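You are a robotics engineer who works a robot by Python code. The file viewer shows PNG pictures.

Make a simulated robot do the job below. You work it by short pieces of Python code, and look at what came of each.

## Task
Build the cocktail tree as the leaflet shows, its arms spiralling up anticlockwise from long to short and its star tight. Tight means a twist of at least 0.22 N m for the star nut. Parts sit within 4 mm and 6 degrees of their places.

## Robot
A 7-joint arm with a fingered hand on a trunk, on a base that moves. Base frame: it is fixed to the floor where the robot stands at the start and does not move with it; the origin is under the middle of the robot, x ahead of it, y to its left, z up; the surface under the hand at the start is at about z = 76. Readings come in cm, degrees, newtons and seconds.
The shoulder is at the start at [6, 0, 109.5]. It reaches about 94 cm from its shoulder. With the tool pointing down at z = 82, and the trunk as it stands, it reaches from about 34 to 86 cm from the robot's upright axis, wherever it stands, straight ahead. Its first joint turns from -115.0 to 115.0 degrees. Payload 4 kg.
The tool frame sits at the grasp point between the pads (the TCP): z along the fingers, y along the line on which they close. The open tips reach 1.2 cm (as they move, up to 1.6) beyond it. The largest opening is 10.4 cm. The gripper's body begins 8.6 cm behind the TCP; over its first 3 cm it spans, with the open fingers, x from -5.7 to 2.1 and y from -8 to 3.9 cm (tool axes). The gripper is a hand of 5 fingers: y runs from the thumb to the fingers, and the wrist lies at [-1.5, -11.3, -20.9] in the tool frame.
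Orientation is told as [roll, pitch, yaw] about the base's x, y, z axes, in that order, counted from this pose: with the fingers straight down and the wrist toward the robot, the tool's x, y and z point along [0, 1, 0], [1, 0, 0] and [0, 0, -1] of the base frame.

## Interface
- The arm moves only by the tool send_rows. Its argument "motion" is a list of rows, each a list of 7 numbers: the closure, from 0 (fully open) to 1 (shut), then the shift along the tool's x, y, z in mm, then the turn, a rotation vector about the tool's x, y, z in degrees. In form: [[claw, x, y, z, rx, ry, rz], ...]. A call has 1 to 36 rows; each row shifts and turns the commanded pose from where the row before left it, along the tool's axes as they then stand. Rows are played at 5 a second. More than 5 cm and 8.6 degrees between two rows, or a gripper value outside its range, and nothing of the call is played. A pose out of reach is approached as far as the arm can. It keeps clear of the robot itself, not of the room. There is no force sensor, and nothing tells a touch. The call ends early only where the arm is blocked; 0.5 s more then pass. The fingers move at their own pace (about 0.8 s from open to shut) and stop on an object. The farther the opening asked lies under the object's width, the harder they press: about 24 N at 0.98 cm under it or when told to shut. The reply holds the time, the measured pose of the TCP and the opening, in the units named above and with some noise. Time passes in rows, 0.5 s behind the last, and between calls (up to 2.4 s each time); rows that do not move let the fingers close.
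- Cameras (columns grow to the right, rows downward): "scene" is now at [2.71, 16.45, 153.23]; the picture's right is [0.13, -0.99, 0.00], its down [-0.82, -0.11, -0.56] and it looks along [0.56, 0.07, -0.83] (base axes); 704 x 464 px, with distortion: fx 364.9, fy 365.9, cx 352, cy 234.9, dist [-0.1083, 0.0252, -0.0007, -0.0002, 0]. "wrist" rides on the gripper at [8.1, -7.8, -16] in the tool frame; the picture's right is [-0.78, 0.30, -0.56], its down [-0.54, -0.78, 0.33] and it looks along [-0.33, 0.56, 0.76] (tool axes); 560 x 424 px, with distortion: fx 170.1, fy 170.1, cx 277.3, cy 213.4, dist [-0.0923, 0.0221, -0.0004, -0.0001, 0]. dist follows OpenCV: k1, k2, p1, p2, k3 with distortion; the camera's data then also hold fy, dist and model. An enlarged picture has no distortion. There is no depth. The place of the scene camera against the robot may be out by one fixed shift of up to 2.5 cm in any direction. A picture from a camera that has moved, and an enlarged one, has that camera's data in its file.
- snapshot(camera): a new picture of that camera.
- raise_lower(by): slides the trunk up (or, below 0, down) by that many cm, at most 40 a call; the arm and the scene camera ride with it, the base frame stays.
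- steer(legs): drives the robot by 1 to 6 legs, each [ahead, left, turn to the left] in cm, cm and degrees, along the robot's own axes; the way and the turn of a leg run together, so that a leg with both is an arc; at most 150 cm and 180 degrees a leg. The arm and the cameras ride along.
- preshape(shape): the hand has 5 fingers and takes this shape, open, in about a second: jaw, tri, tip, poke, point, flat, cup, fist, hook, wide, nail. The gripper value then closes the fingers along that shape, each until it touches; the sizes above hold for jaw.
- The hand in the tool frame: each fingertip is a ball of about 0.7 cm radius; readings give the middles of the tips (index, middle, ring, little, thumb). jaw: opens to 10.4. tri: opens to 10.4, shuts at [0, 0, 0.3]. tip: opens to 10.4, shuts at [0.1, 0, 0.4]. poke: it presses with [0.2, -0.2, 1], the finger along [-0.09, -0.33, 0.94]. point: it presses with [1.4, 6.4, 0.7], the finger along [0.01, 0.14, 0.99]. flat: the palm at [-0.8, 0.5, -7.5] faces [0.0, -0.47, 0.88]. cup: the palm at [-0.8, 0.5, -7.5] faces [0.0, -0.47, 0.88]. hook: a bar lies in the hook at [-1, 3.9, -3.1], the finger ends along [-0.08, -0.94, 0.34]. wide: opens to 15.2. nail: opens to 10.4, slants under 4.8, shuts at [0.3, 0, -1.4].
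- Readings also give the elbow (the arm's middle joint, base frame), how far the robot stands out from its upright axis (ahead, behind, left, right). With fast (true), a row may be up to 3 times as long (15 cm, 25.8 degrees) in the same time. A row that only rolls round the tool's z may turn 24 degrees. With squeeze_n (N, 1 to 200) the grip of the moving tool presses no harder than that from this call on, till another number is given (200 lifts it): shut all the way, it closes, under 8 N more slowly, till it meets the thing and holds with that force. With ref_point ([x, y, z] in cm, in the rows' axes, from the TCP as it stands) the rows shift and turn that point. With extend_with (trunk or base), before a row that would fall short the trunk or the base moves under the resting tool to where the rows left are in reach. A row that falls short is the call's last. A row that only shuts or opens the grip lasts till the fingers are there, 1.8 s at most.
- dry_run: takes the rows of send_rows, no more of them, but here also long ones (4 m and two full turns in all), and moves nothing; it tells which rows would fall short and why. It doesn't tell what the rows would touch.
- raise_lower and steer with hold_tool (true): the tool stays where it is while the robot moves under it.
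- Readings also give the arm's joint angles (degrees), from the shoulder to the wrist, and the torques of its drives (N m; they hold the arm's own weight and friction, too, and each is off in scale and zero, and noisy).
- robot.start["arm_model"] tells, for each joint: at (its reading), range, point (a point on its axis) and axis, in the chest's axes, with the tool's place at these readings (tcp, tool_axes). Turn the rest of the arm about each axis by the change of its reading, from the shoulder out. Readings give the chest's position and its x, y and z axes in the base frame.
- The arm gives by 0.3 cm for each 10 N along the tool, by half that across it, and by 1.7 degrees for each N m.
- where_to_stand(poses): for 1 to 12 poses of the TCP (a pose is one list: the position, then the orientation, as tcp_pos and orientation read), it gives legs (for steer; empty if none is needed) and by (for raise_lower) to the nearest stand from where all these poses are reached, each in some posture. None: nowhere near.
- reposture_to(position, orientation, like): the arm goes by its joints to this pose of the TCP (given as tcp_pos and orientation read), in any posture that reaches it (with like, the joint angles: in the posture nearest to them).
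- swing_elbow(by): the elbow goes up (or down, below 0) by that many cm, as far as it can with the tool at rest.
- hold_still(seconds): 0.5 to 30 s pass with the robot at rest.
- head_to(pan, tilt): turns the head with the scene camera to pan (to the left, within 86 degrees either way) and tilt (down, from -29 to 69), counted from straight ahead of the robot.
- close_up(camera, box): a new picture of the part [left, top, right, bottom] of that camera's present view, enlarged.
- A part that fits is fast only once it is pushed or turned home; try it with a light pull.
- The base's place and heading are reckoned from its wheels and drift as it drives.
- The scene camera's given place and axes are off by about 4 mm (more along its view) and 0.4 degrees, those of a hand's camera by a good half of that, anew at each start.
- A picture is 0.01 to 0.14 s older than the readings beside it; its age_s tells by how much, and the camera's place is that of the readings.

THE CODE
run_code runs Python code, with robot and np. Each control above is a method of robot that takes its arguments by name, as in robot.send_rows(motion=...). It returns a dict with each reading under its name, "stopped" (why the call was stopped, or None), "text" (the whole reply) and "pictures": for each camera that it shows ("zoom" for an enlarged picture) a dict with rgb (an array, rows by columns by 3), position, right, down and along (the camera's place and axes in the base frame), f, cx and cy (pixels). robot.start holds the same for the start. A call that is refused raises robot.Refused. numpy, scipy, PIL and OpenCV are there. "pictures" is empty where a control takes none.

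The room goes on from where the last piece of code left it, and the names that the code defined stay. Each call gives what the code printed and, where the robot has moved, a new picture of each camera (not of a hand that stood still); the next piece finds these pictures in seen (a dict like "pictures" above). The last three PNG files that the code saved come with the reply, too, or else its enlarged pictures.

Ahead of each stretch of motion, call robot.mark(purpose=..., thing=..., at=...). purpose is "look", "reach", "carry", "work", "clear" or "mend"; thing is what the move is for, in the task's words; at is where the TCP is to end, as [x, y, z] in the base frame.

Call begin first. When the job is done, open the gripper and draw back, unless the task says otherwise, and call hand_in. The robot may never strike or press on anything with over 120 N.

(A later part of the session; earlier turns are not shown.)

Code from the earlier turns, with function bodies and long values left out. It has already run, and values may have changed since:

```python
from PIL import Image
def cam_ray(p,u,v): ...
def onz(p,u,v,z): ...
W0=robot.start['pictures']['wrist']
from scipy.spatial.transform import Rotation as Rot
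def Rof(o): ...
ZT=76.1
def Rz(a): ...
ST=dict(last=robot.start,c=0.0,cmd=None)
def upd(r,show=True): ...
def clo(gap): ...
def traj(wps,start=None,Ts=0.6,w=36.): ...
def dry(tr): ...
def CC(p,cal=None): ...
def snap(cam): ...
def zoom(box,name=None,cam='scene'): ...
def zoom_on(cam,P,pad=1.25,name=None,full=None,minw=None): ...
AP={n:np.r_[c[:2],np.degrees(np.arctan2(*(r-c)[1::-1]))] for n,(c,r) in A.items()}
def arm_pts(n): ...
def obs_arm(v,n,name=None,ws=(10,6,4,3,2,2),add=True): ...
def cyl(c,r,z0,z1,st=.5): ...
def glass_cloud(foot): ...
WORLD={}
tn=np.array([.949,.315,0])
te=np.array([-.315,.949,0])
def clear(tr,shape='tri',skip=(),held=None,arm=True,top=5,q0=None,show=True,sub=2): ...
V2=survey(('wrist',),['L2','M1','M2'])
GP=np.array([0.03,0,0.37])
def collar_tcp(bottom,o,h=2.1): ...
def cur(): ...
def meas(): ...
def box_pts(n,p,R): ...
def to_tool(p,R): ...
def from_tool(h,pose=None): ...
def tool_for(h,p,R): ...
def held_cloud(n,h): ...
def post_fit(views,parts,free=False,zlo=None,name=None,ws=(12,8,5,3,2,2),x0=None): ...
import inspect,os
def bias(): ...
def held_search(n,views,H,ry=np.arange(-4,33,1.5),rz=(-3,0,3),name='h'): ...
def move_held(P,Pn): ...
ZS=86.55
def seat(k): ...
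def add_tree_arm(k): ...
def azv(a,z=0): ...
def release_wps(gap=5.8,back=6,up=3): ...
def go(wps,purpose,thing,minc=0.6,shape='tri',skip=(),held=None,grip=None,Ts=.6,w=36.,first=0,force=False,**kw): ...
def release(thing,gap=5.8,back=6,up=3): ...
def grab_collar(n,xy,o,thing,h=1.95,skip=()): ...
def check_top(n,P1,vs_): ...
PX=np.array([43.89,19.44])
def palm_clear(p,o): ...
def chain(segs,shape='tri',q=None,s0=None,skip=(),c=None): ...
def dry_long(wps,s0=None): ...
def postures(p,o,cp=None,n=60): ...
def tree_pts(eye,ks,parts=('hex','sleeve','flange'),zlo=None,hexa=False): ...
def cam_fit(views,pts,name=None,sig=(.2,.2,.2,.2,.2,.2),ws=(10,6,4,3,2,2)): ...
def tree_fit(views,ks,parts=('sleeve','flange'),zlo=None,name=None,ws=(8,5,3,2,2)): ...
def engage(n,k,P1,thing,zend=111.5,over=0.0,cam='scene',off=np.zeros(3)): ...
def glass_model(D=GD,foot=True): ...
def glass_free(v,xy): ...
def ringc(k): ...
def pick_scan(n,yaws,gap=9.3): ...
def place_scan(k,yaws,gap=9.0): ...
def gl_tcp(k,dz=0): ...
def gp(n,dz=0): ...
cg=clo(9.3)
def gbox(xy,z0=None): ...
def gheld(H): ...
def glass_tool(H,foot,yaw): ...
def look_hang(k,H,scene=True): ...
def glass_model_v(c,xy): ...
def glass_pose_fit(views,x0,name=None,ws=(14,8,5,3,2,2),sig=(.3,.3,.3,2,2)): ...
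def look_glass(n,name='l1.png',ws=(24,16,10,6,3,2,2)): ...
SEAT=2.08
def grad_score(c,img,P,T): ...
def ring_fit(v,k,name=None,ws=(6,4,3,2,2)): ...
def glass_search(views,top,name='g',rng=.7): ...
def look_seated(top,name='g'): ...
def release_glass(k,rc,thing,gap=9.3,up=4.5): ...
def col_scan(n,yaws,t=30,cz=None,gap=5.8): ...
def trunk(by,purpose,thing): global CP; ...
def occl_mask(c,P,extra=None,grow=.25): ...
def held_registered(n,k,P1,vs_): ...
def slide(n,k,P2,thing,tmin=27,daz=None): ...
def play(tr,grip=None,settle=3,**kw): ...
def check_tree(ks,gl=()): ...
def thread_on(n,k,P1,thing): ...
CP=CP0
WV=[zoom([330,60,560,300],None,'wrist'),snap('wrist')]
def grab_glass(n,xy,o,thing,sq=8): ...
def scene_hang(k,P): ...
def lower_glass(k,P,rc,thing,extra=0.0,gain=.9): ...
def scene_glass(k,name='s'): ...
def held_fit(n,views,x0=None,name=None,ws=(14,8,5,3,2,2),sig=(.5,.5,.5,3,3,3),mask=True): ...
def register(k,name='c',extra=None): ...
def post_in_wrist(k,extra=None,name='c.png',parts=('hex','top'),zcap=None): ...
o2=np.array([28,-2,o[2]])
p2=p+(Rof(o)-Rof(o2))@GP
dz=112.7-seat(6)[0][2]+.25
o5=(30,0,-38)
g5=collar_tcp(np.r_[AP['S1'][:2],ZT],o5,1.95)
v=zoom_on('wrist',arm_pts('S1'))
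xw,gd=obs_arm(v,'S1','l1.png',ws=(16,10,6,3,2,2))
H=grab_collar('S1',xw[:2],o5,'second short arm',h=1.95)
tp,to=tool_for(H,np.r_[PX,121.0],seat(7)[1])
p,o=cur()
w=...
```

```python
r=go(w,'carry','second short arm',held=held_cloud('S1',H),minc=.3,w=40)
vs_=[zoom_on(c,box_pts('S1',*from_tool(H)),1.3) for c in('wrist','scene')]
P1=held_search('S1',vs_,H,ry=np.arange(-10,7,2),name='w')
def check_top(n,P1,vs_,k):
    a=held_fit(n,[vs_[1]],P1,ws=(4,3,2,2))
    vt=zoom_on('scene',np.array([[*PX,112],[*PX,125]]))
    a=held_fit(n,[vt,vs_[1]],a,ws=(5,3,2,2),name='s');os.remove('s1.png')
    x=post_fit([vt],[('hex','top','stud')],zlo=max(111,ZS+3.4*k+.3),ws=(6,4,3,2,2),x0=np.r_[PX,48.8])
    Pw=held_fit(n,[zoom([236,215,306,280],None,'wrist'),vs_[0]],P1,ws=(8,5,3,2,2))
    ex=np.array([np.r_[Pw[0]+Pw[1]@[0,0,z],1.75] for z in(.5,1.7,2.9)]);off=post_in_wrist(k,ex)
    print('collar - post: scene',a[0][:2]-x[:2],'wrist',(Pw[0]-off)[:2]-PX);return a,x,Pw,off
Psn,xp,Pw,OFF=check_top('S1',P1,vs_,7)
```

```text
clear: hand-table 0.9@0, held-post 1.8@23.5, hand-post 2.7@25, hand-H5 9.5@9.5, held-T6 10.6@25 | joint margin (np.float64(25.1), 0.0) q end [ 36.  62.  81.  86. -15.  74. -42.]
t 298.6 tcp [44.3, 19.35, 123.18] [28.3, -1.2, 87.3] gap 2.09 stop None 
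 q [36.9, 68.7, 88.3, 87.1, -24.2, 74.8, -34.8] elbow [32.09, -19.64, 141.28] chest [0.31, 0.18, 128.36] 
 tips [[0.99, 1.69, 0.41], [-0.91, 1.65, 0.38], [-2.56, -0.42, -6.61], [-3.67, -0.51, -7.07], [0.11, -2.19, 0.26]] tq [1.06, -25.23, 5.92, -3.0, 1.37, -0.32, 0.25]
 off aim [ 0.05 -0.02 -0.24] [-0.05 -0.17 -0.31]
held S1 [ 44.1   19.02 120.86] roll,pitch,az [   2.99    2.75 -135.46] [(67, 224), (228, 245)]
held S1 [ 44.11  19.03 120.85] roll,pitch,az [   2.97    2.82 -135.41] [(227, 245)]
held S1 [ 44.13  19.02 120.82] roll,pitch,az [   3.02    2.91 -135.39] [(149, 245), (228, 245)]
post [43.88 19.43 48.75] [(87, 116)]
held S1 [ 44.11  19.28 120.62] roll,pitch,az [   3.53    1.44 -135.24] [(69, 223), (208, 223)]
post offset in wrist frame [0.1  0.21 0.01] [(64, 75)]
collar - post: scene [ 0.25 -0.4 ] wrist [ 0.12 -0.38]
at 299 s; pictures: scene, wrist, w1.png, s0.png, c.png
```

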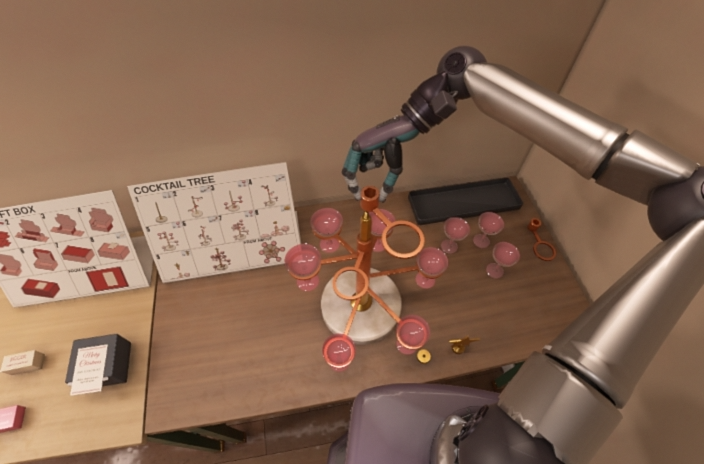

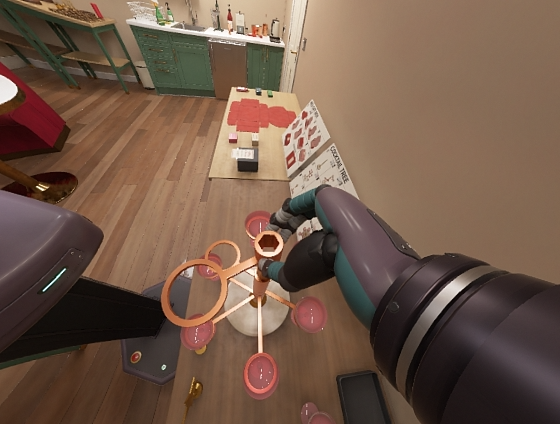

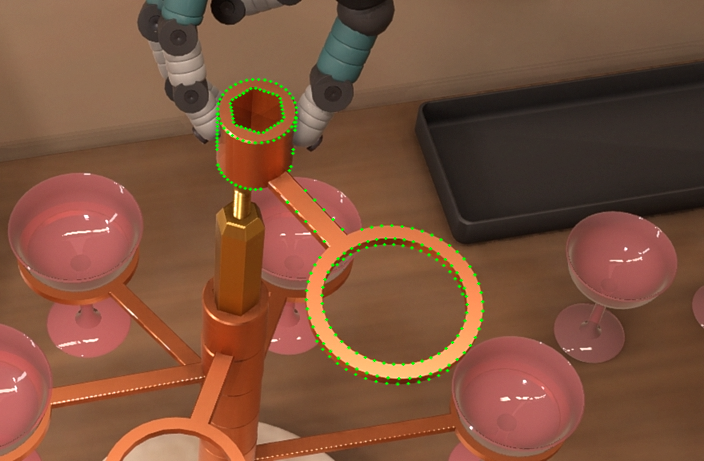

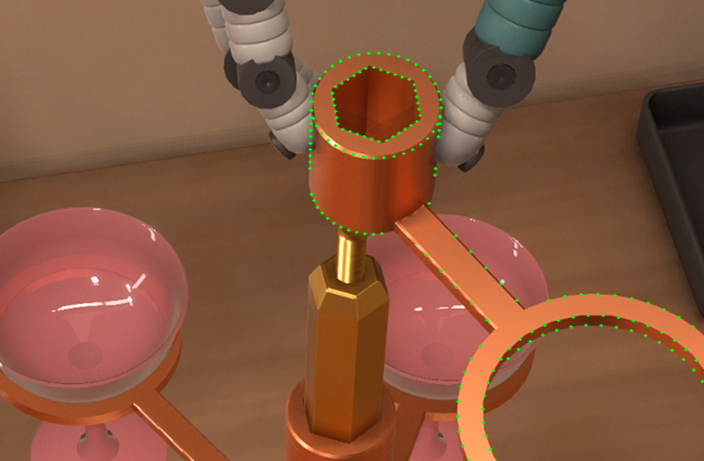

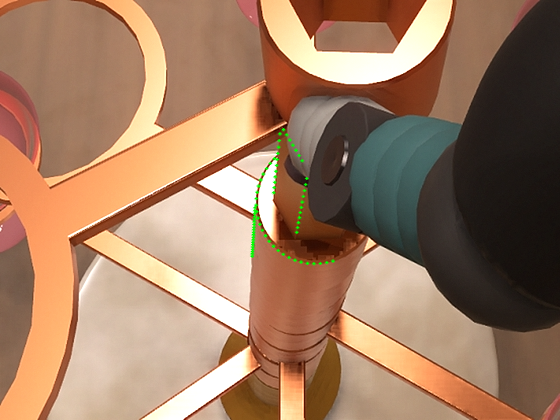

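```python
Pr=(np.r_[PX+[.18,-.39],120.78],Rot.from_euler('xyz',[3.2,2.3,-135.3],degrees=True).as_matrix())
thread_on('S1',7,Pr,'second short arm')
# the right wall, from the stored wrist view and the scene view
zoom([500,165,620,300],'l3.png');
```

```text
clear: hand-H5 9.7@13, hand-H4 10.2@13, hand-H3 14.1@13, hand-H2 20.2@13, hand-H1 23.2@13 | joint margin (np.float64(37.5), 4.0) q end [ 32.  75.  74.  85. -22.  71. -47.]
t 301.5 tcp [44.15, 19.76, 112.68] [32.1, -1.5, 91.9] gap 2.12 stop None 
 q [32.4, 79.1, 79.9, 85.4, -28.9, 72.9, -42.1] elbow [35.14, -18.75, 135.22] chest [0.31, 0.16, 128.34] 
 tips [[0.99, 1.69, 0.41], [-0.76, 1.78, 0.46], [-2.56, -0.42, -6.61], [-3.67, -0.51, -7.07], [0.11, -2.19, 0.26]] tq [0.34, -24.5, 4.68, -1.42, 0.72, -0.09, 0.02]
 off aim [-0.06  0.   -0.07] [-0.16  0.02  0.21]
at 302 s; pictures: scene, wrist, l1.png, l2.png, l3.png
```

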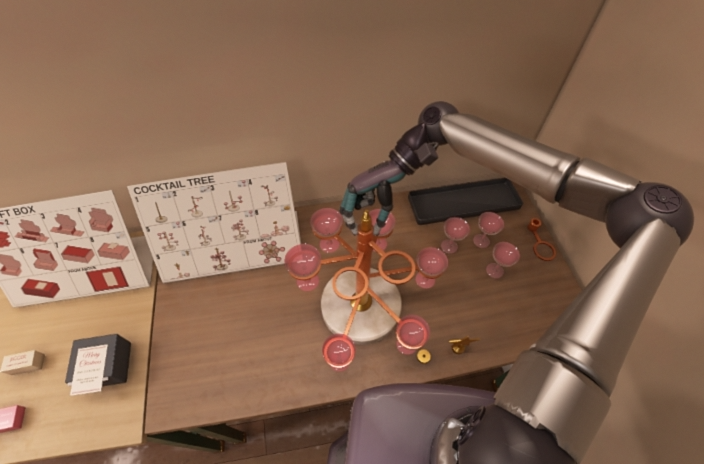

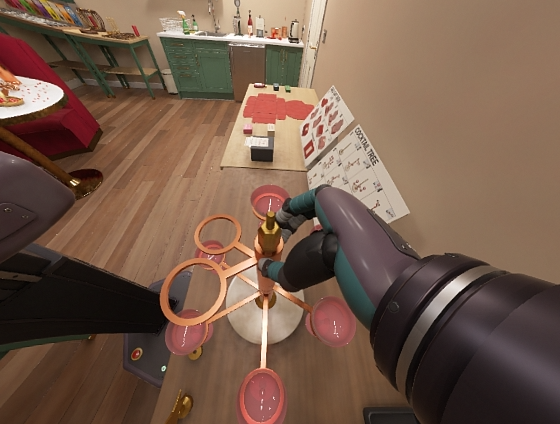

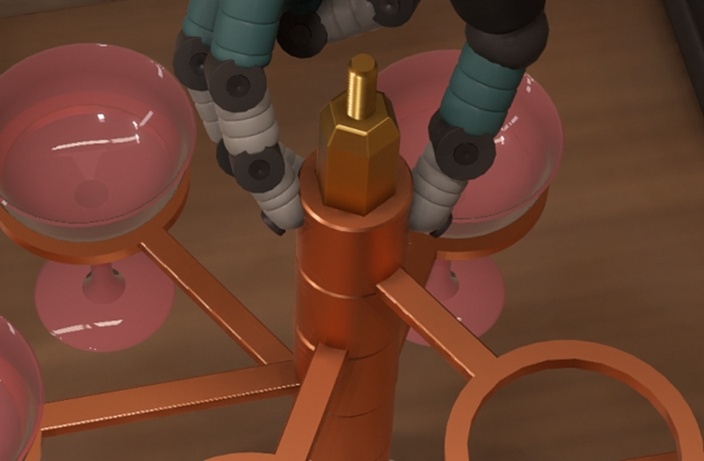

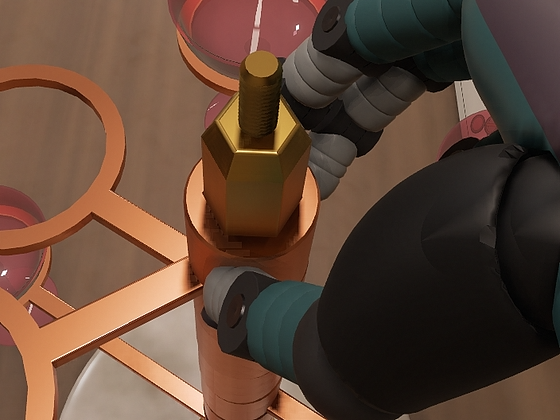

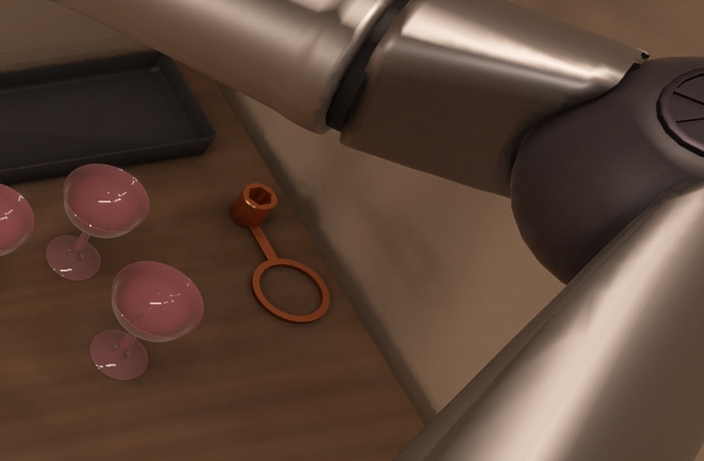

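```python
vc=zoom([520,0,680,150]);Image.fromarray(np.clip(vc['rgb']*1.8,0,255).astype(np.uint8)).save('l1.png')
Image.fromarray(np.clip(WV[1]['rgb']*1.8,0,255).astype(np.uint8)).save('l2.png')
Image.fromarray(np.clip(V2['scene','S3']['rgb']*2.2,0,255).astype(np.uint8)).save('l3.png')
```

```text
at 302 s; pictures: l1.png, l2.png, l3.png
```

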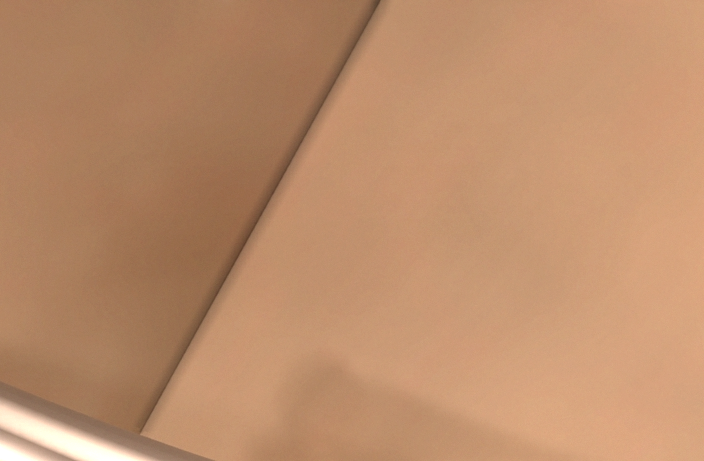

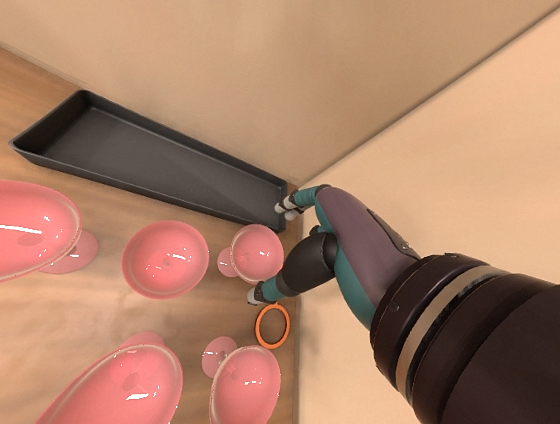

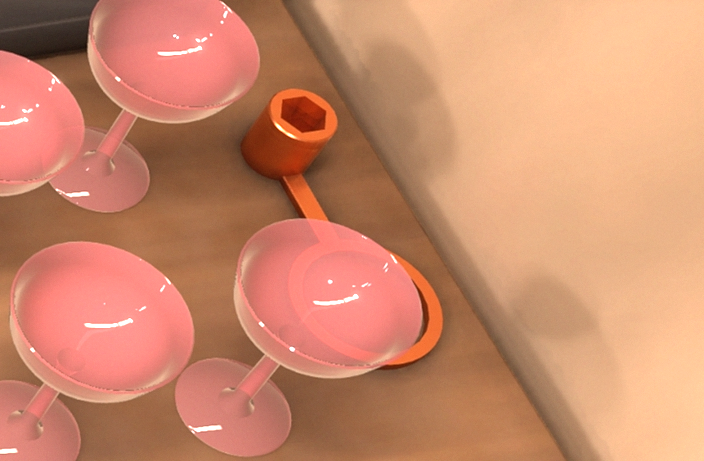

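```python
rays=[cam_ray(CC(vc),381,0),cam_ray(CC(vc),141,432),cam_ray(CC(WV[1]),548,10),cam_ray(CC(WV[1]),420,101),cam_ray(CC(WV[1]),330,166),cam_ray(CC(W0),540,42),cam_ray(CC(W0),340,170)]
A_=[];b_=[]
for o_,d_ in rays[:5]:
    n_=np.array([-d_[1],d_[0]])/np.linalg.norm(d_[:2]);A_.append(n_);b_.append(n_@o_[:2]);print(o_,np.degrees(np.arctan2(d_[1],d_[0])).round(2))
cn=np.linalg.lstsq(np.array(A_),np.array(b_),rcond=None)[0];print('corner',cn)
c=CC(V2['scene','S3']);e1=onz(c,286,5,ZT);e2=onz(c,565,458,ZT);print(e1,e2,np.degrees(np.arctan2(*(e1-e2)[1::-1])))
s3=np.r_[AP['S3'][:2],0];print('edge',(s3-e1)@te,(s3-e2)@te,'wall',(s3[:2]-cn)@te[:2],'back wall',cn@tn[:2])
```

```text
[  3.41  16.68 171.22] -25.97
[  3.41  16.68 171.22] -25.95
[ 68.07 -16.36 105.5 ] -23.18
[ 68.07 -16.36 105.5 ] -23.09
[ 68.07 -16.36 105.5 ] -23.67
corner [ 95.53 -28.18]
[ 88.   -35.03  76.09] [ 62.28 -43.56  76.09] 18.366477557563154
edge 5.174380632886658 5.176276584374351 wall 1.0522757060959882 back wall 81.77644390505185
at 302 s; pictures: none, as the robot has not moved
```

```python
def set_wall(d): WORLD['wallR']=np.array([s3-te*d+tn*a+[0,0,z] for a in np.arange(-90,25,.8) for z in np.arange(74,165,.8)])
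set_wall(6.0)
p,o=cur();s0=(p+azv(o[2]-90)*6+[0,0,3],o)
o3=(-16,0,16);g=collar_tcp(np.r_[AP['S3'][:2],ZT],o3,2.15);o4=(-12,0,106.7);DT=21
q=chain([[((56,10,116),(22,0,75),None,20),((68,-16,112),(0,0,35),None,22),(g+te*4+[0,0,7+DT],o3,None,22)]],s0=s0,c=clo(5.8))
keep=ST['last']['chest position'];CP0=CP.copy();CP=CP0-[0,0,DT];ST['last']['chest position']=list(CP)
q=chain([([(g+[0,0,4],o3,clo(5.4),10),(g,o3,None,10)],('S3',))],q=q,s0=(g+te*4+[0,0,7],np.array(o3)),c=clo(5.8));clear(np.r_[g,o3,clo(5.4)],skip=('S3',),q0=q,top=8)
CP=CP0;ST['last']['chest position']=keep
chain([([(g+te*3+[0,0,DT+6],o3,None,20),((62,-8,120),(-14,0,50),None,22),((48,14,126),o4,None,20),((*PX,123.3),o4,None,20)],('S3',)),([((*PX,116.3),o4,None,12)],('post','T7'))],q=q,s0=(g+[0,0,DT],np.array(o3)),c=clo(2.2));
```

```text
17 rows q2min 73 margin 32 err 0.0 elbow [ 31. -24. 135.] clear: hand-post 4.8@0.5, hand-T7 4.8@0, hand-wallR 5.4@17 | joint margin (np.float64(32.5), 0.0) q end [ 43.  77.  51.  44. -46.  35. -33.]
8 rows q2min 79 margin 23 err 0.0 elbow [ 33. -22. 107.] clear: hand-table 1.2@8, hand-wallR 1.4@8, hand-G4 4.6@8 | joint margin (np.float64(23.2), 8.0) q end [ 39.  91.  59.  25. -49.  38. -46.]
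clear: hand-table 1.2@0, hand-wallR 1.4@0, hand-G4 4.6@0, hand-G5 5.2@0, hand-tray 5.3@0, fore-wallR 5.9@0, fore-G4 10.9@0, hand-G3 12.6@0 | joint margin (np.float64(23.2), 0.0) q end [ 39.  91.  60.  25. -50.  39. -45.]
22 rows q2min 58 margin 23 err 0.0 elbow [ 26. -22. 146.] clear: hand-wallR 1.4@0, hand-post 3.1@21.5, fore-wallR 5.9@0 | joint margin (np.float64(24.2), 0.0) q end [ 48.  55.  93. 106. -30.  53. -64.]
6 rows q2min 59 margin 42 err 0.0 elbow [ 28. -22. 144.] clear: hand-T6 4.7@6, hand-T5 8.1@6, hand-H5 11.5@6 | joint margin (np.float64(41.5), 6.0) q end [ 46.  62.  86. 110. -38.  46. -64.]
at 302 s; pictures: none, as the robot has not moved
```

```python
release('second short arm',back=5,up=4)
r=go([((56,10,117),(22,0,75),None,20),((68,-16,112),(0,0,35),None,22),(g+te*4+[0,0,7+DT],o3,clo(5.4),22)],'reach','third short arm',w=40)
wv=snap('wrist');Image.fromarray(np.clip(wv['rgb']*1.8,0,255).astype(np.uint8)).save('l2.png')
check_tree([6,7])
```

```text
t 304.1 tcp [49.26, 19.94, 116.44] [32.1, -1.4, 91.9] gap 5.73 stop None 
 q [27.0, 77.9, 81.8, 72.0, -27.3, 81.9, -43.1] elbow [36.31, -15.27, 135.59] chest [0.24, 0.14, 128.31] 
 tips [[0.8, 3.61, 0.35], [-0.9, 3.6, 0.43], [-2.51, -0.66, -5.63], [-3.72, -0.78, -6.24], [0.06, -3.72, 0.29]] tq [0.56, -29.29, 5.28, -2.14, 1.13, -0.05, 0.09]
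 off aim [ 0.05  0.04 -0.31] [-0.16  0.12  0.21]
clear: hand-post 4.0@0.5, hand-T7 4.5@0, hand-wallR 5.4@17, hand-T6 6.9@0, hand-T5 9.8@0 | joint margin (np.float64(33.0), 0.0) q end [ 43.  77.  51.  44. -47.  35. -33.]
t 308.8 tcp [76.73, -28.92, 106.75] [-15.8, 0.1, 16.1] gap 5.44 stop None 
 q [44.3, 78.6, 57.5, 44.8, -55.1, 36.9, -29.9] elbow [30.52, -24.21, 135.41] chest [0.11, -0.04, 128.41] 
 tips [[0.84, 3.38, 0.37], [-0.86, 3.57, 0.35], [-2.51, -0.66, -5.63], [-3.72, -0.78, -6.24], [-0.01, -3.49, 0.28]] tq [0.74, -35.26, 3.5, -4.37, 0.17, -0.66, 0.1]
 off aim [0.02 0.11 0.15] [0.2 0.1 0.1]
arm 6 az off, dz [-0.06  0.18] [(130, 137)] 
arm 7 az off, dz [-0.96  0.15] [(134, 139)]
at 309 s; pictures: scene, wrist, l2.png
```

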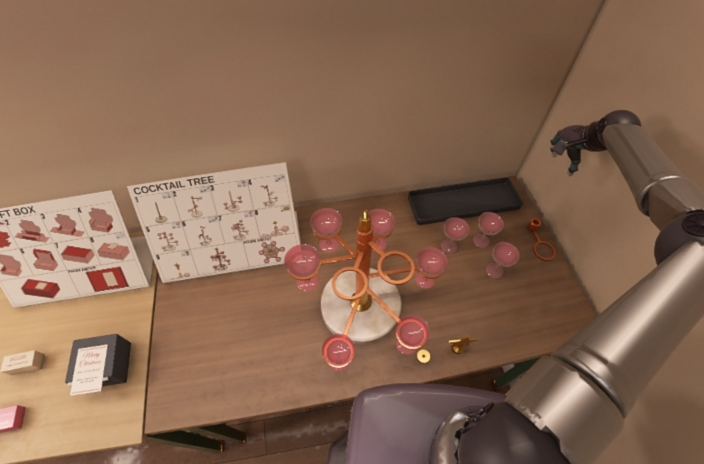

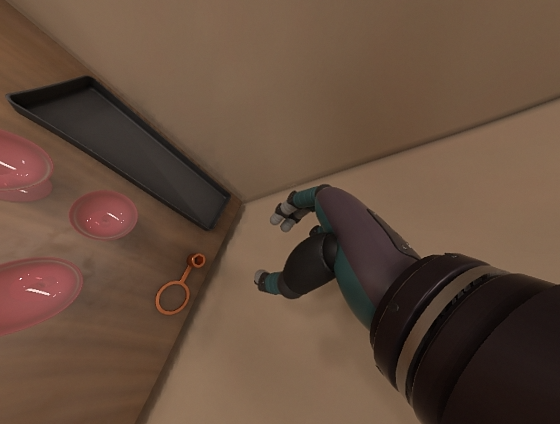

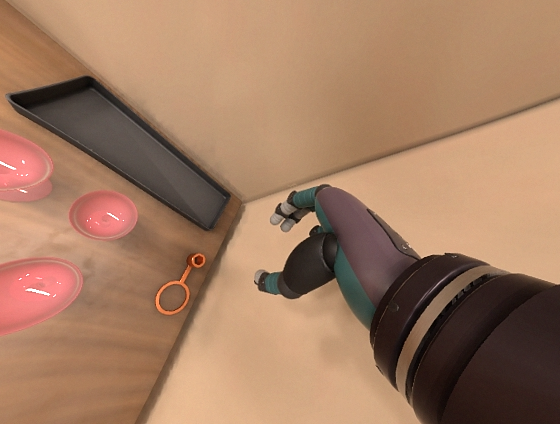

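```python
rays=[cam_ray(CC(vc),381,0),cam_ray(CC(vc),141,432),cam_ray(CC(wv),550,99),cam_ray(CC(wv),400,152),cam_ray(CC(wv),260,197)]
A_=[];b_=[]
for o_,d_ in rays:
    n_=np.array([-d_[1],d_[0]])/np.linalg.norm(d_[:2]);A_.append(n_);b_.append(n_@o_[:2]);print(o_,np.degrees(np.arctan2(d_[1],d_[0])).round(2))
cn=np.linalg.lstsq(np.array(A_),np.array(b_),rcond=None)[0];dw=(s3[:2]-cn)@te[:2];print('corner',cn,'wall',dw,'back wall',cn@tn[:2])
assert dw>5.3
set_wall(min(dw,7))
trunk(-DT,'reach','third short arm')
v=zoom_on('wrist',arm_pts('S3'));xw,gd=obs_arm(v,'S3','l1.png',ws=(16,10,6,3,2,2));print(xw,gd,AP['S3'])
```

```text
[  3.41  16.68 171.22] -25.97
[  3.41  16.68 171.22] -25.95
[ 66.21 -19.51 120.05] -18.1
[ 66.21 -19.51 120.05] -18.53
[ 66.21 -19.51 120.05] -18.12
corner [101.94 -31.29] wall 6.0231264792898 back wall 86.88697943226327
t 312.2 tcp [76.72, -28.83, 85.61] [-15.8, 0.1, 16.1] gap 5.44 stop None 
 q [44.3, 78.8, 58.0, 44.6, -55.5, 37.2, -29.9] elbow [30.34, -23.95, 114.31] chest [0.22, -0.04, 107.5] 
 tips [[0.84, 3.38, 0.37], [-0.86, 3.57, 0.35], [-2.51, -0.66, -5.63], [-3.72, -0.78, -6.24], [-0.01, -3.49, 0.28]] tq [0.8, -35.17, 3.45, -4.25, 0.14, -0.71, 0.1]
bias (array([0.01, 0.2 , 0.01]), array([0.2, 0.1, 0.1]))
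[  77.88  -32.97 -161.85   76.31] 0.94 [  77.99  -32.89 -161.9 ]
at 312 s; pictures: scene, wrist, l1.png
```

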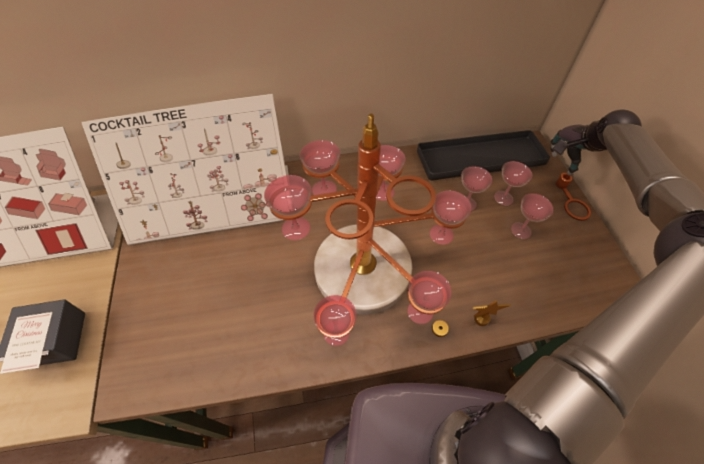

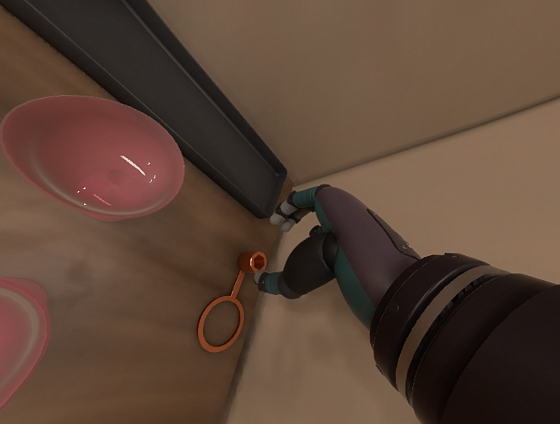

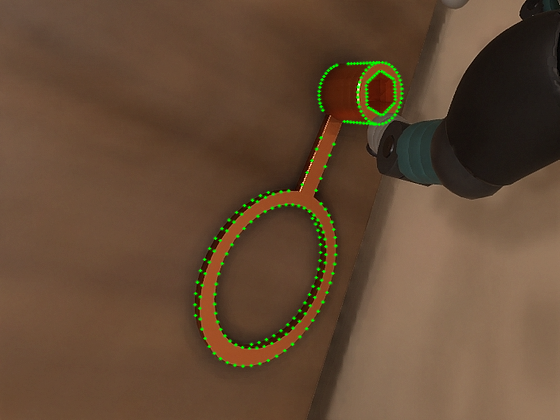

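```python
ZC=[zoom([425,312,460,342]),zoom([465,292,520,335]),zoom([400,265,520,350])]
g=collar_tcp(np.r_[77.92,-32.95,ZT+.1],o3,2.15)-.7*bias()[0]
r=go([(g+[0,0,3.5],o3,None,10),(g,o3,None,6)],'reach','third short arm',skip=('S3',),grip=1.0,Ts=.4,minc=.5)
x0=(np.r_[xw[:2],xw[3]],Rz(xw[2]));v=zoom_on('wrist',box_pts('S3',*x0),1.1)
H=to_tool(*held_fit('S3',[v],x0,ws=(20,12,6,3,2,2),sig=(.3,.3,.2,.5,.5,3),name='h'));WORLD.pop('S3')
```

```text
clear: hand-wallR 1.3@6.5, hand-table 1.3@8, hand-G4 4.7@8, hand-G5 5.4@8, hand-tray 5.5@8 | joint margin (np.float64(24.1), 8.0) q end [ 40.  91.  61.  26. -52.  39. -45.]
t 316.5 tcp [77.83, -32.95, 78.77] [-15.6, 0.0, 16.1] gap 2.04 stop None 
 q [40.0, 90.5, 61.4, 26.8, -51.5, 38.6, -44.6] elbow [32.8, -22.5, 107.45] chest [0.23, -0.05, 107.52] 
 tips [[0.89, 1.87, 0.42], [-0.94, 1.47, 0.34], [-2.49, -0.66, -6.32], [-3.62, -0.75, -6.84], [0.05, -1.91, 0.23]] tq [0.91, -37.27, 2.08, -3.2, 0.17, -0.55, 0.11]
 off aim [-0.06  0.07  0.07] [0.4 0.  0.1]
held S3 [ 77.95 -32.87  76.11] roll,pitch,az [   1.26   -0.44 -157.15] [(233, 245)]
at 317 s; pictures: scene, wrist, h0.png
```

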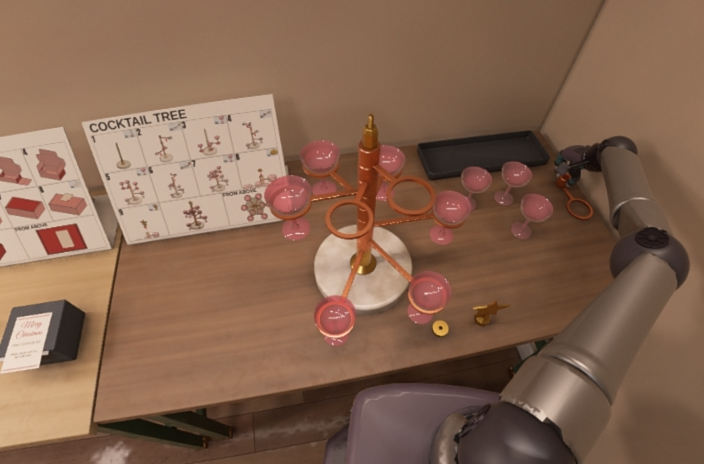

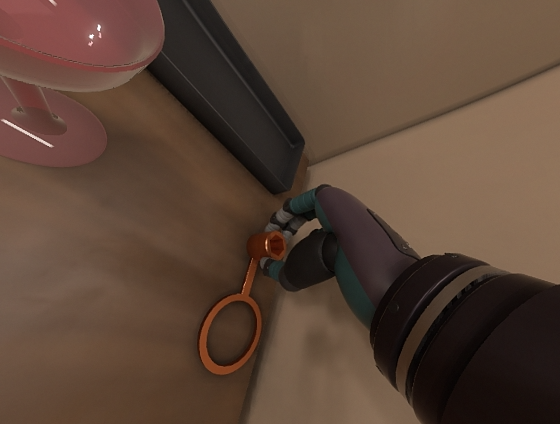

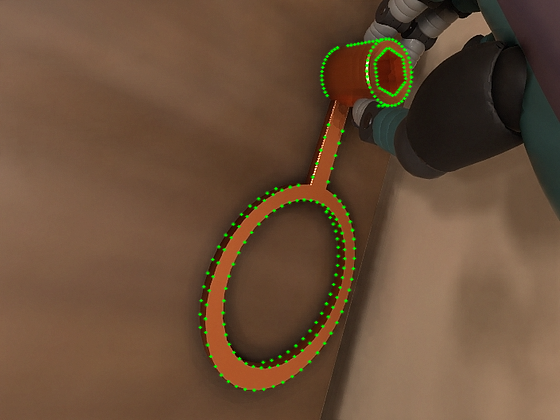

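```python
trunk(DT+1,'carry','third short arm')
vs_=[zoom_on('wrist',box_pts('S3',*from_tool(H)),1.35)]
P1=held_search('S3',vs_,H,ry=np.arange(-6,13,2),name=None);H=to_tool(*P1)
tp,to=tool_for(H,np.r_[PX,121.0],seat(8)[1]);print(tp,to)
p,o=cur()
r=go([(p+te*4+[0,0,4],o,None,16),((62,-8,120),(-14,0,50),None,22),((48,14,126),to,None,20),(tp,to,None,12)],'carry','third short arm',held=held_cloud('S3',H),w=40)
vs_=[zoom_on(c,box_pts('S3',*from_tool(H)),1.3) for c in('wrist','scene')]
P1=held_search('S3',vs_,H,ry=np.arange(-6,9,2),name=None)
Psn,xp,Pw,OFF=check_top('S3',P1,vs_,8)
```

```text
t 320.0 tcp [77.98, -32.91, 100.57] [-15.6, 0.0, 16.1] gap 1.92 stop None 
 q [40.2, 89.9, 61.1, 27.3, -51.4, 38.6, -44.3] elbow [32.73, -22.64, 129.11] chest [0.22, -0.09, 128.97] 
 tips [[0.97, 1.78, 0.42], [-0.94, 1.47, 0.34], [-2.46, -0.5, -6.57], [-3.76, -0.49, -7.19], [0.11, -1.91, 0.2]] tq [0.6, -39.59, 2.71, -3.92, 0.37, -0.76, 0.08]
bias (array([ 0.09,  0.11, -0.13]), array([0.4, 0. , 0.1]))
held S3 [ 77.97 -32.85  98.08] roll,pitch,az [   3.25   -1.14 -156.3 ] [(234, 244)]
[ 44.1   19.44 123.48] [-12.23  -0.7  101.15]
clear: hand-wallR 1.3@0, held-wallR 2.0@0, held-post 2.0@21, hand-post 3.0@22, fore-wallR 5.7@0 | joint margin (np.float64(24.7), 0.0) q end [ 49.  55.  93. 108. -32.  48. -58.]
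t 325.5 tcp [43.95, 19.8, 123.34] [-12.1, -0.9, 101.3] gap 1.92 stop None 
 q [48.8, 59.0, 95.6, 108.7, -37.8, 50.5, -53.6] elbow [25.66, -22.43, 146.98] chest [0.16, 0.16, 129.01] 
 tips [[0.97, 1.78, 0.42], [-0.83, 1.36, 0.27], [-2.46, -0.5, -6.57], [-3.76, -0.49, -7.19], [0.06, -1.87, 0.31]] tq [1.38, -17.83, 5.15, -4.62, 0.51, -0.66, 0.1]
 off aim [-0.15  0.36 -0.14] [ 0.13 -0.2   0.15]
held S3 [ 43.65  19.47 120.86] roll,pitch,az [ -0.42   0.89 -70.46] [(61, 241), (190, 230)]
held S3 [ 43.77  19.46 120.7 ] roll,pitch,az [ -0.24   0.67 -70.5 ] [(205, 230)]
held S3 [ 43.8   19.46 120.67] roll,pitch,az [ -0.27   0.63 -70.54] [(161, 230), (202, 230)]
post [43.89 19.44 49.39] [(71, 104)]
held S3 [ 43.82  19.54 120.84] roll,pitch,az [ -0.41   0.49 -70.57] [(76, 241), (227, 241)]
post offset in wrist frame [0.1  0.03 0.1 ] [(119, 155)]
collar - post: scene [-0.1   0.02] wrist [-0.17  0.07]
at 326 s; pictures: scene, wrist, s0.png, c.png
```

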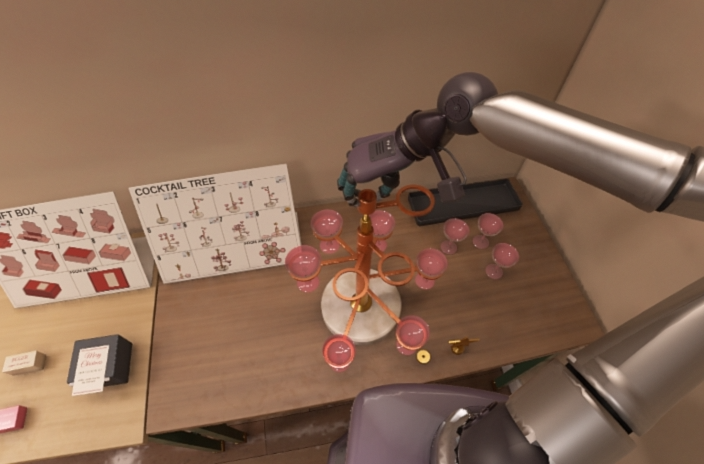

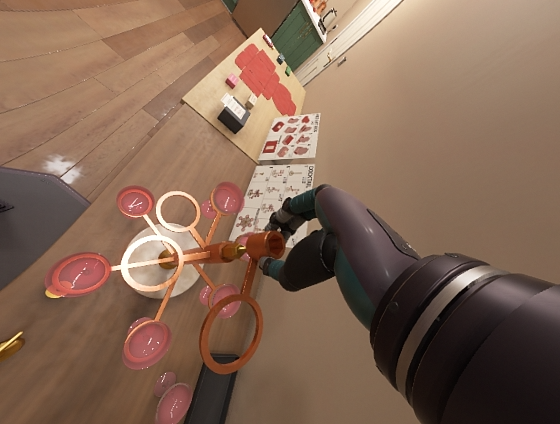

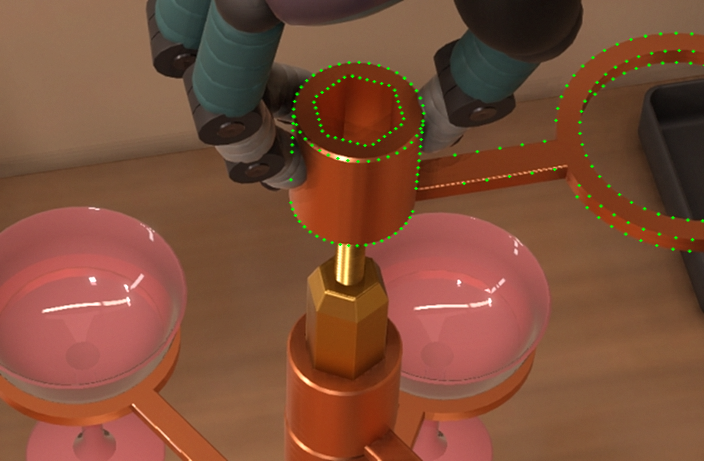

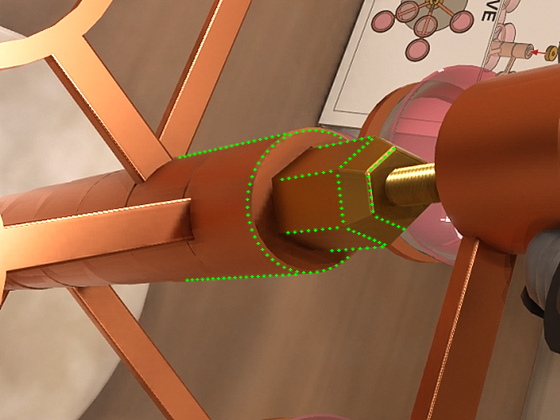

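```python
Pr=(np.r_[PX+[-.13,.04],120.72],Rot.from_euler('xyz',[-.35,.6,-70.5],degrees=True).as_matrix())
thread_on('S3',8,Pr,'third short arm')
```

```text
clear: hand-H5 12.2@12, hand-H4 14.8@12, hand-H3 18.0@12, hand-H2 22.9@12, fore-wallR 25.8@0 | joint margin (np.float64(39.2), 12.0) q end [ 46.  60.  84. 113. -40.  40. -57.]
t 328.5 tcp [44.04, 19.7, 116.35] [-12.6, -0.1, 100.8] gap 2.0 stop None 
 q [46.4, 61.8, 85.9, 113.0, -43.7, 41.1, -54.2] elbow [27.27, -22.12, 145.55] chest [0.13, 0.17, 129.01] 
 tips [[0.79, 1.88, 0.45], [-0.88, 1.28, 0.28], [-2.6, -0.39, -6.52], [-3.76, -0.49, -7.19], [-0.08, -1.68, 0.22]] tq [1.79, -18.14, 3.65, -2.81, 0.01, -0.19, 0.05]
 off aim [-0.17  0.28  0.06] [0.06 0.06 0.35]
at 329 s; pictures: scene, wrist, l1.png, l2.png
```

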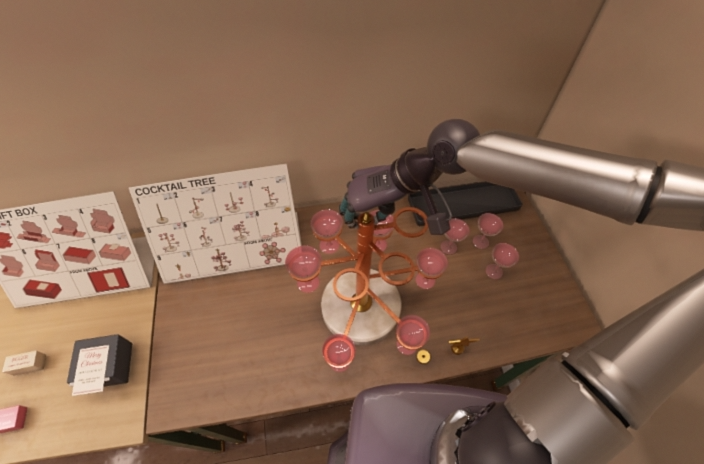

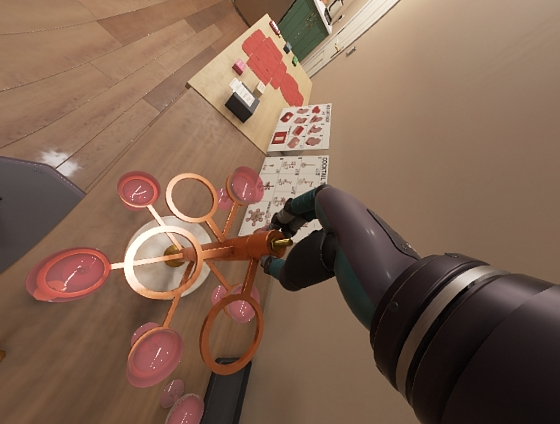

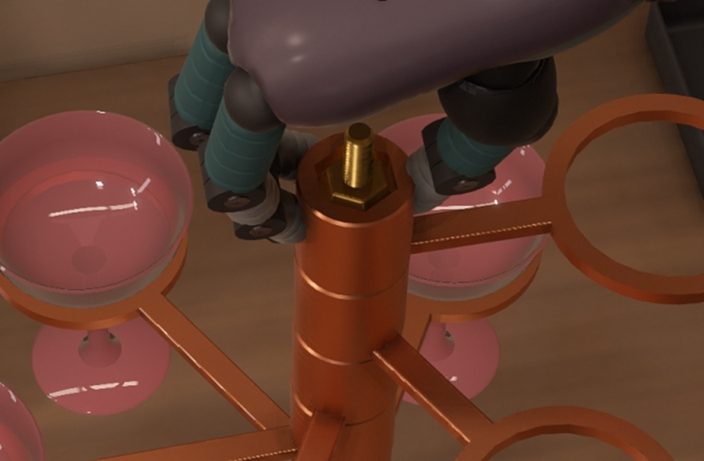

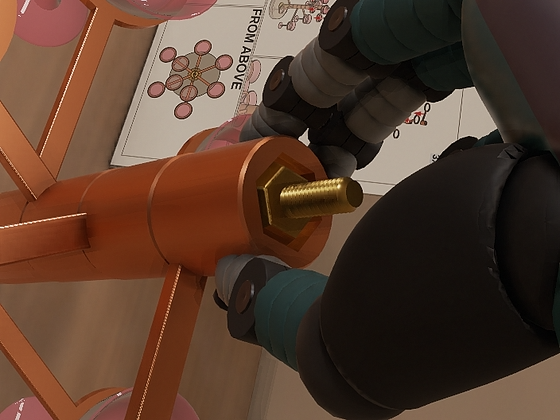

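```python
ZS=86.6;SEATZ=.08
WORLD['post']=np.vstack([cyl(PX,1.6,79,117.3),cyl(PX,.4,117,119.3)])
Y=range(-90,136,15)
for n in('G4','G3','G5'): pick_scan(n,range(-45,91,15))
for k in (6,7,8):
    place_scan(k,Y,gap=8.8);WORLD['H%d'%k]=glass_cloud(ringc(k)-[0,0,10.1-SEAT])
for k in (6,7,8): WORLD.pop('H%d'%k)
```

```text
G4 -45:4.3/68 -30:2.8/66 -15:1.6/67 0:0.8/69 15:0.7/59 30:0.6/53 45:1.1/53 60:2.2/51 75:2.7/41 90:2.8/28
G3 -45:1.2/69 -30:2.3/73 -15:2.7/74 0:2.8/73 15:3.3/70 30:4.0/65 45:4.3/58 60:3.7/48 75:2.4/36 90:1.4/20
G5 -45:1.9/58 -30:3.1/61 -15:2.4/61 0:1.3/58 15:0.8/53 30:1.0/45 45:1.8/33 60:2.9/12 75:1.6/x 90:0.8/x
ring 6 [ 35.06  21.19 107.47] -90:-0.3/30 -75:-0.4/32 -60:-0.5/34 -45:0.0/31 -30:0.5/25 -15:0.3/20 0:0.3/12 15:1.1/13 30:1.3/13 45:0.8/14 60:1.1/17 75:1.4/21 90:0.3/26 105:-0.3/32 120:-0.1/38 135:0.6/43
ring 7 [ 37.96  12.67 110.87] -90:2.1/36 -75:2.0/31 -60:1.8/27 -45:0.5/23 -30:-0.3/18 -15:-0.4/14 0:-0.5/11 15:0.0/10 30:0.5/11 45:0.4/15 60:0.3/19 75:1.2/24 90:1.4/29 105:0.8/35 120:1.1/40 135:1.4/39
ring 8 [ 46.79  10.92 114.27] -90:1.8/34 -75:1.3/37 -60:1.5/33 -45:2.3/28 -30:2.1/25 -15:2.0/22 0:2.0/20 15:2.3/21 30:2.9/25 45:3.9/31 60:3.4/36 75:2.1/41 90:1.1/47 105:1.0/47 120:1.0/36 135:1.6/27
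at 329 s; pictures: none, as the robot has not moved
```

```python
p,o=cur();keep=ST['last']['chest position'];CP0=CP.copy();CP=CP0+[0,0,6];ST['last']['chest position']=list(CP);cg2=clo(8.8)
a3=(0,0,48);b6=(0,0,72);a4=(0,0,62);b7=(0,0,88);a5=(0,0,30);b8=(0,0,50)
q=chain([[((54,8,121),(-6,0,85),clo(7.5),20),(gp('G3',20),a3,cg,22),(gp('G3',3.5),a3,None,20)],([(gp('G3'),a3,None,10),(gp('G3',20),a3,None,20),((52,2,127),(0,0,60),None,22),((38,10,128),b6,None,22),(gl_tcp(6,13),b6,None,15),(gl_tcp(6),b6,cg2,10)],('G3','T6'))],s0=(p+[0,0,6],o),c=clo(5.8))
WORLD['H6']=glass_cloud(ringc(6)-[0,0,10.1-SEAT])
q=chain([[(gl_tcp(6,11),b6,None,15),((44,4,120),b6,None,20),(gp('G4',20),a4,cg,22),(gp('G4',3.5),a4,None,20)],([(gp('G4'),a4,None,10),(gp('G4',20),a4,None,20),((46,0,126),(0,0,80),None,22),(gl_tcp(7,12),b7,None,15),(gl_tcp(7),b7,cg2,10)],('G3','G4','T7'))],q=q,s0=(gl_tcp(6),np.array(b6)),c=cg2)
WORLD['H7']=glass_cloud(ringc(7)-[0,0,10.1-SEAT])
q=chain([[(gl_tcp(7,8),b7,None,15),((50,2,120),(0,0,65),None,20),(gp('G5',20),a5,cg,22),(gp('G5',3.5),a5,None,20)],([(gp('G5'),a5,None,10),(gp('G5',20),a5,None,20),((54,4,128),b8,None,22),(gl_tcp(8,12),b8,None,15),(gl_tcp(8),b8,cg2,10)],('G3','G4','G5','T8'))],q=q,s0=(gl_tcp(7),np.array(b7)),c=cg2)
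WORLD.pop('H6');WORLD.pop('H7');CP=CP0;ST['last']['chest position']=keep
```

```text
17 rows q2min 62 margin 39 err 0.0 elbow [ 32. -23. 128.] clear: hand-post 1.9@2.5, hand-G3 2.5@17, hand-T8 3.6@2.5 | joint margin (np.float64(39.2), 0.0) q end [ 41. 101.  59.  56. -43.  32. -61.]
31 rows q2min 38 margin 21 err 0.0 elbow [ 30.  -7. 160.] clear: hand-T7 1.6@31, hand-post 1.8@31, hand-T8 1.8@31 | joint margin (np.float64(20.6), 27.0) q end [ 18.  45.  42. 131. -34.  -8. -28.]
23 rows q2min 39 margin 21 err 0.0 elbow [ 25. -28. 127.] clear: hand-H6 0.6@0, hand-T7 1.6@0, hand-post 1.7@7.5 | joint margin (np.float64(20.6), 3.5) q end [ 55. 104.  63.  49. -40.  53. -90.]
28 rows q2min 55 margin 28 err 0.0 elbow [ 25. -25. 152.] clear: hand-post 1.5@28, hand-T8 1.5@26.5, hand-H6 2.0@28 | joint margin (np.float64(28.5), 26.0) q end [ 52.  59.  66. 123. -35.  27. -59.]
21 rows q2min 57 margin 28 err 0.0 elbow [ 32. -23. 129.] clear: hand-H7 0.6@0, hand-post 1.5@0, hand-T8 1.5@0.5 | joint margin (np.float64(28.5), 2.0) q end [ 41. 101.  54.  44. -34.  30. -57.]
27 rows q2min 36 margin 31 err 0.0 elbow [ 23. -16. 161.] clear: hand-H7 4.3@27, hand-post 4.4@27, hand-T7 4.9@27 | joint margin (np.float64(31.5), 27.0) q end [ 44.  42.  55. 121. -29.   9. -26.]
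at 329 s; pictures: none, as the robot has not moved
```

```python
p,o=meas();robot.mark(purpose='clear',thing='third short arm',at=[float(p[0]),float(p[1]),float(p[2]+6)])
r=upd(robot.send_rows(motion=[[clo(6.2),0,0,0,0,0,0]]));ST['c']=clo(6.2)
trunk(6,'clear','third short arm')
r=go([((48,15,124),(-9,0,95),None,18),((56,5,120),(-3,0,75),clo(7.5),20),(gp('G3',19),a3,cg,22),(gp('G3',3.5),a3,None,18)],'reach','seventh glass')
xg=look_glass('G3');check_tree([6,7,8])
```

```text
t 329.9 tcp [44.01, 19.55, 116.22] [-12.5, 0.0, 100.7] gap 6.38 stop None 
 q [46.4, 61.8, 85.8, 113.0, -43.8, 41.1, -54.2] elbow [27.2, -22.48, 145.52] chest [0.15, 0.15, 129.01] 
 tips [[0.89, 3.81, 0.35], [-0.85, 3.78, 0.48], [-2.44, -0.67, -5.62], [-3.6, -0.84, -6.2], [0.08, -4.01, 0.25]] tq [0.99, -19.28, 4.74, -3.24, 0.41, -0.6, 0.15]
t 331.1 tcp [44.04, 19.47, 122.01] [-12.5, 0.0, 100.7] gap 6.38 stop None 
 q [46.5, 62.1, 85.9, 113.1, -44.3, 41.2, -54.0] elbow [27.37, -22.38, 151.27] chest [0.2, 0.03, 134.89] 
 tips [[0.89, 3.81, 0.35], [-0.79, 3.7, 0.43], [-2.44, -0.67, -5.62], [-3.68, -0.8, -6.17], [0.08, -4.01, 0.25]] tq [0.65, -18.53, 4.65, -3.47, 0.46, -0.58, 0.09]
bias (array([-0.17,  0.05, -0.28]), array([0.16, 0.16, 0.25]))
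clear: hand-G3 2.5@18, hand-post 2.8@2, hand-T8 4.3@1, hand-G5 5.6@18, hand-G4 6.4@18 | joint margin (np.float64(39.3), 0.0) q end [ 42. 100.  59.  57. -44.  32. -60.]
t 335.8 tcp [66.88, -5.17, 89.28] [-0.1, 0.0, 48.4] gap 9.21 stop None 
 q [42.0, 100.7, 60.0, 57.5, -45.9, 31.8, -59.1] elbow [31.86, -22.79, 128.58] chest [0.3, 0.04, 134.81] 
 tips [[0.74, 5.45, 0.36], [-0.86, 5.21, 0.4], [-2.44, -0.67, -5.62], [-3.56, -0.75, -6.14], [-0.01, -5.4, 0.31]] tq [0.67, -32.0, 4.47, -1.17, 0.5, -0.32, 0.18]
 off aim [-0.14  0.13 -0.01] [-0.1  0.   0.4]
G3 [67.08 -5.24 76.14] [(68, 84)] stored [67.02 -5.3 ]
arm 6 az off, dz [0.02 0.09] [(129, 134)] 
arm 7 az off, dz [-0.26  0.11] [(133, 137)] 
arm 8 az off, dz [-0.13 -0.04] [(123, 141)]
at 336 s; pictures: scene, wrist, l1.png
```

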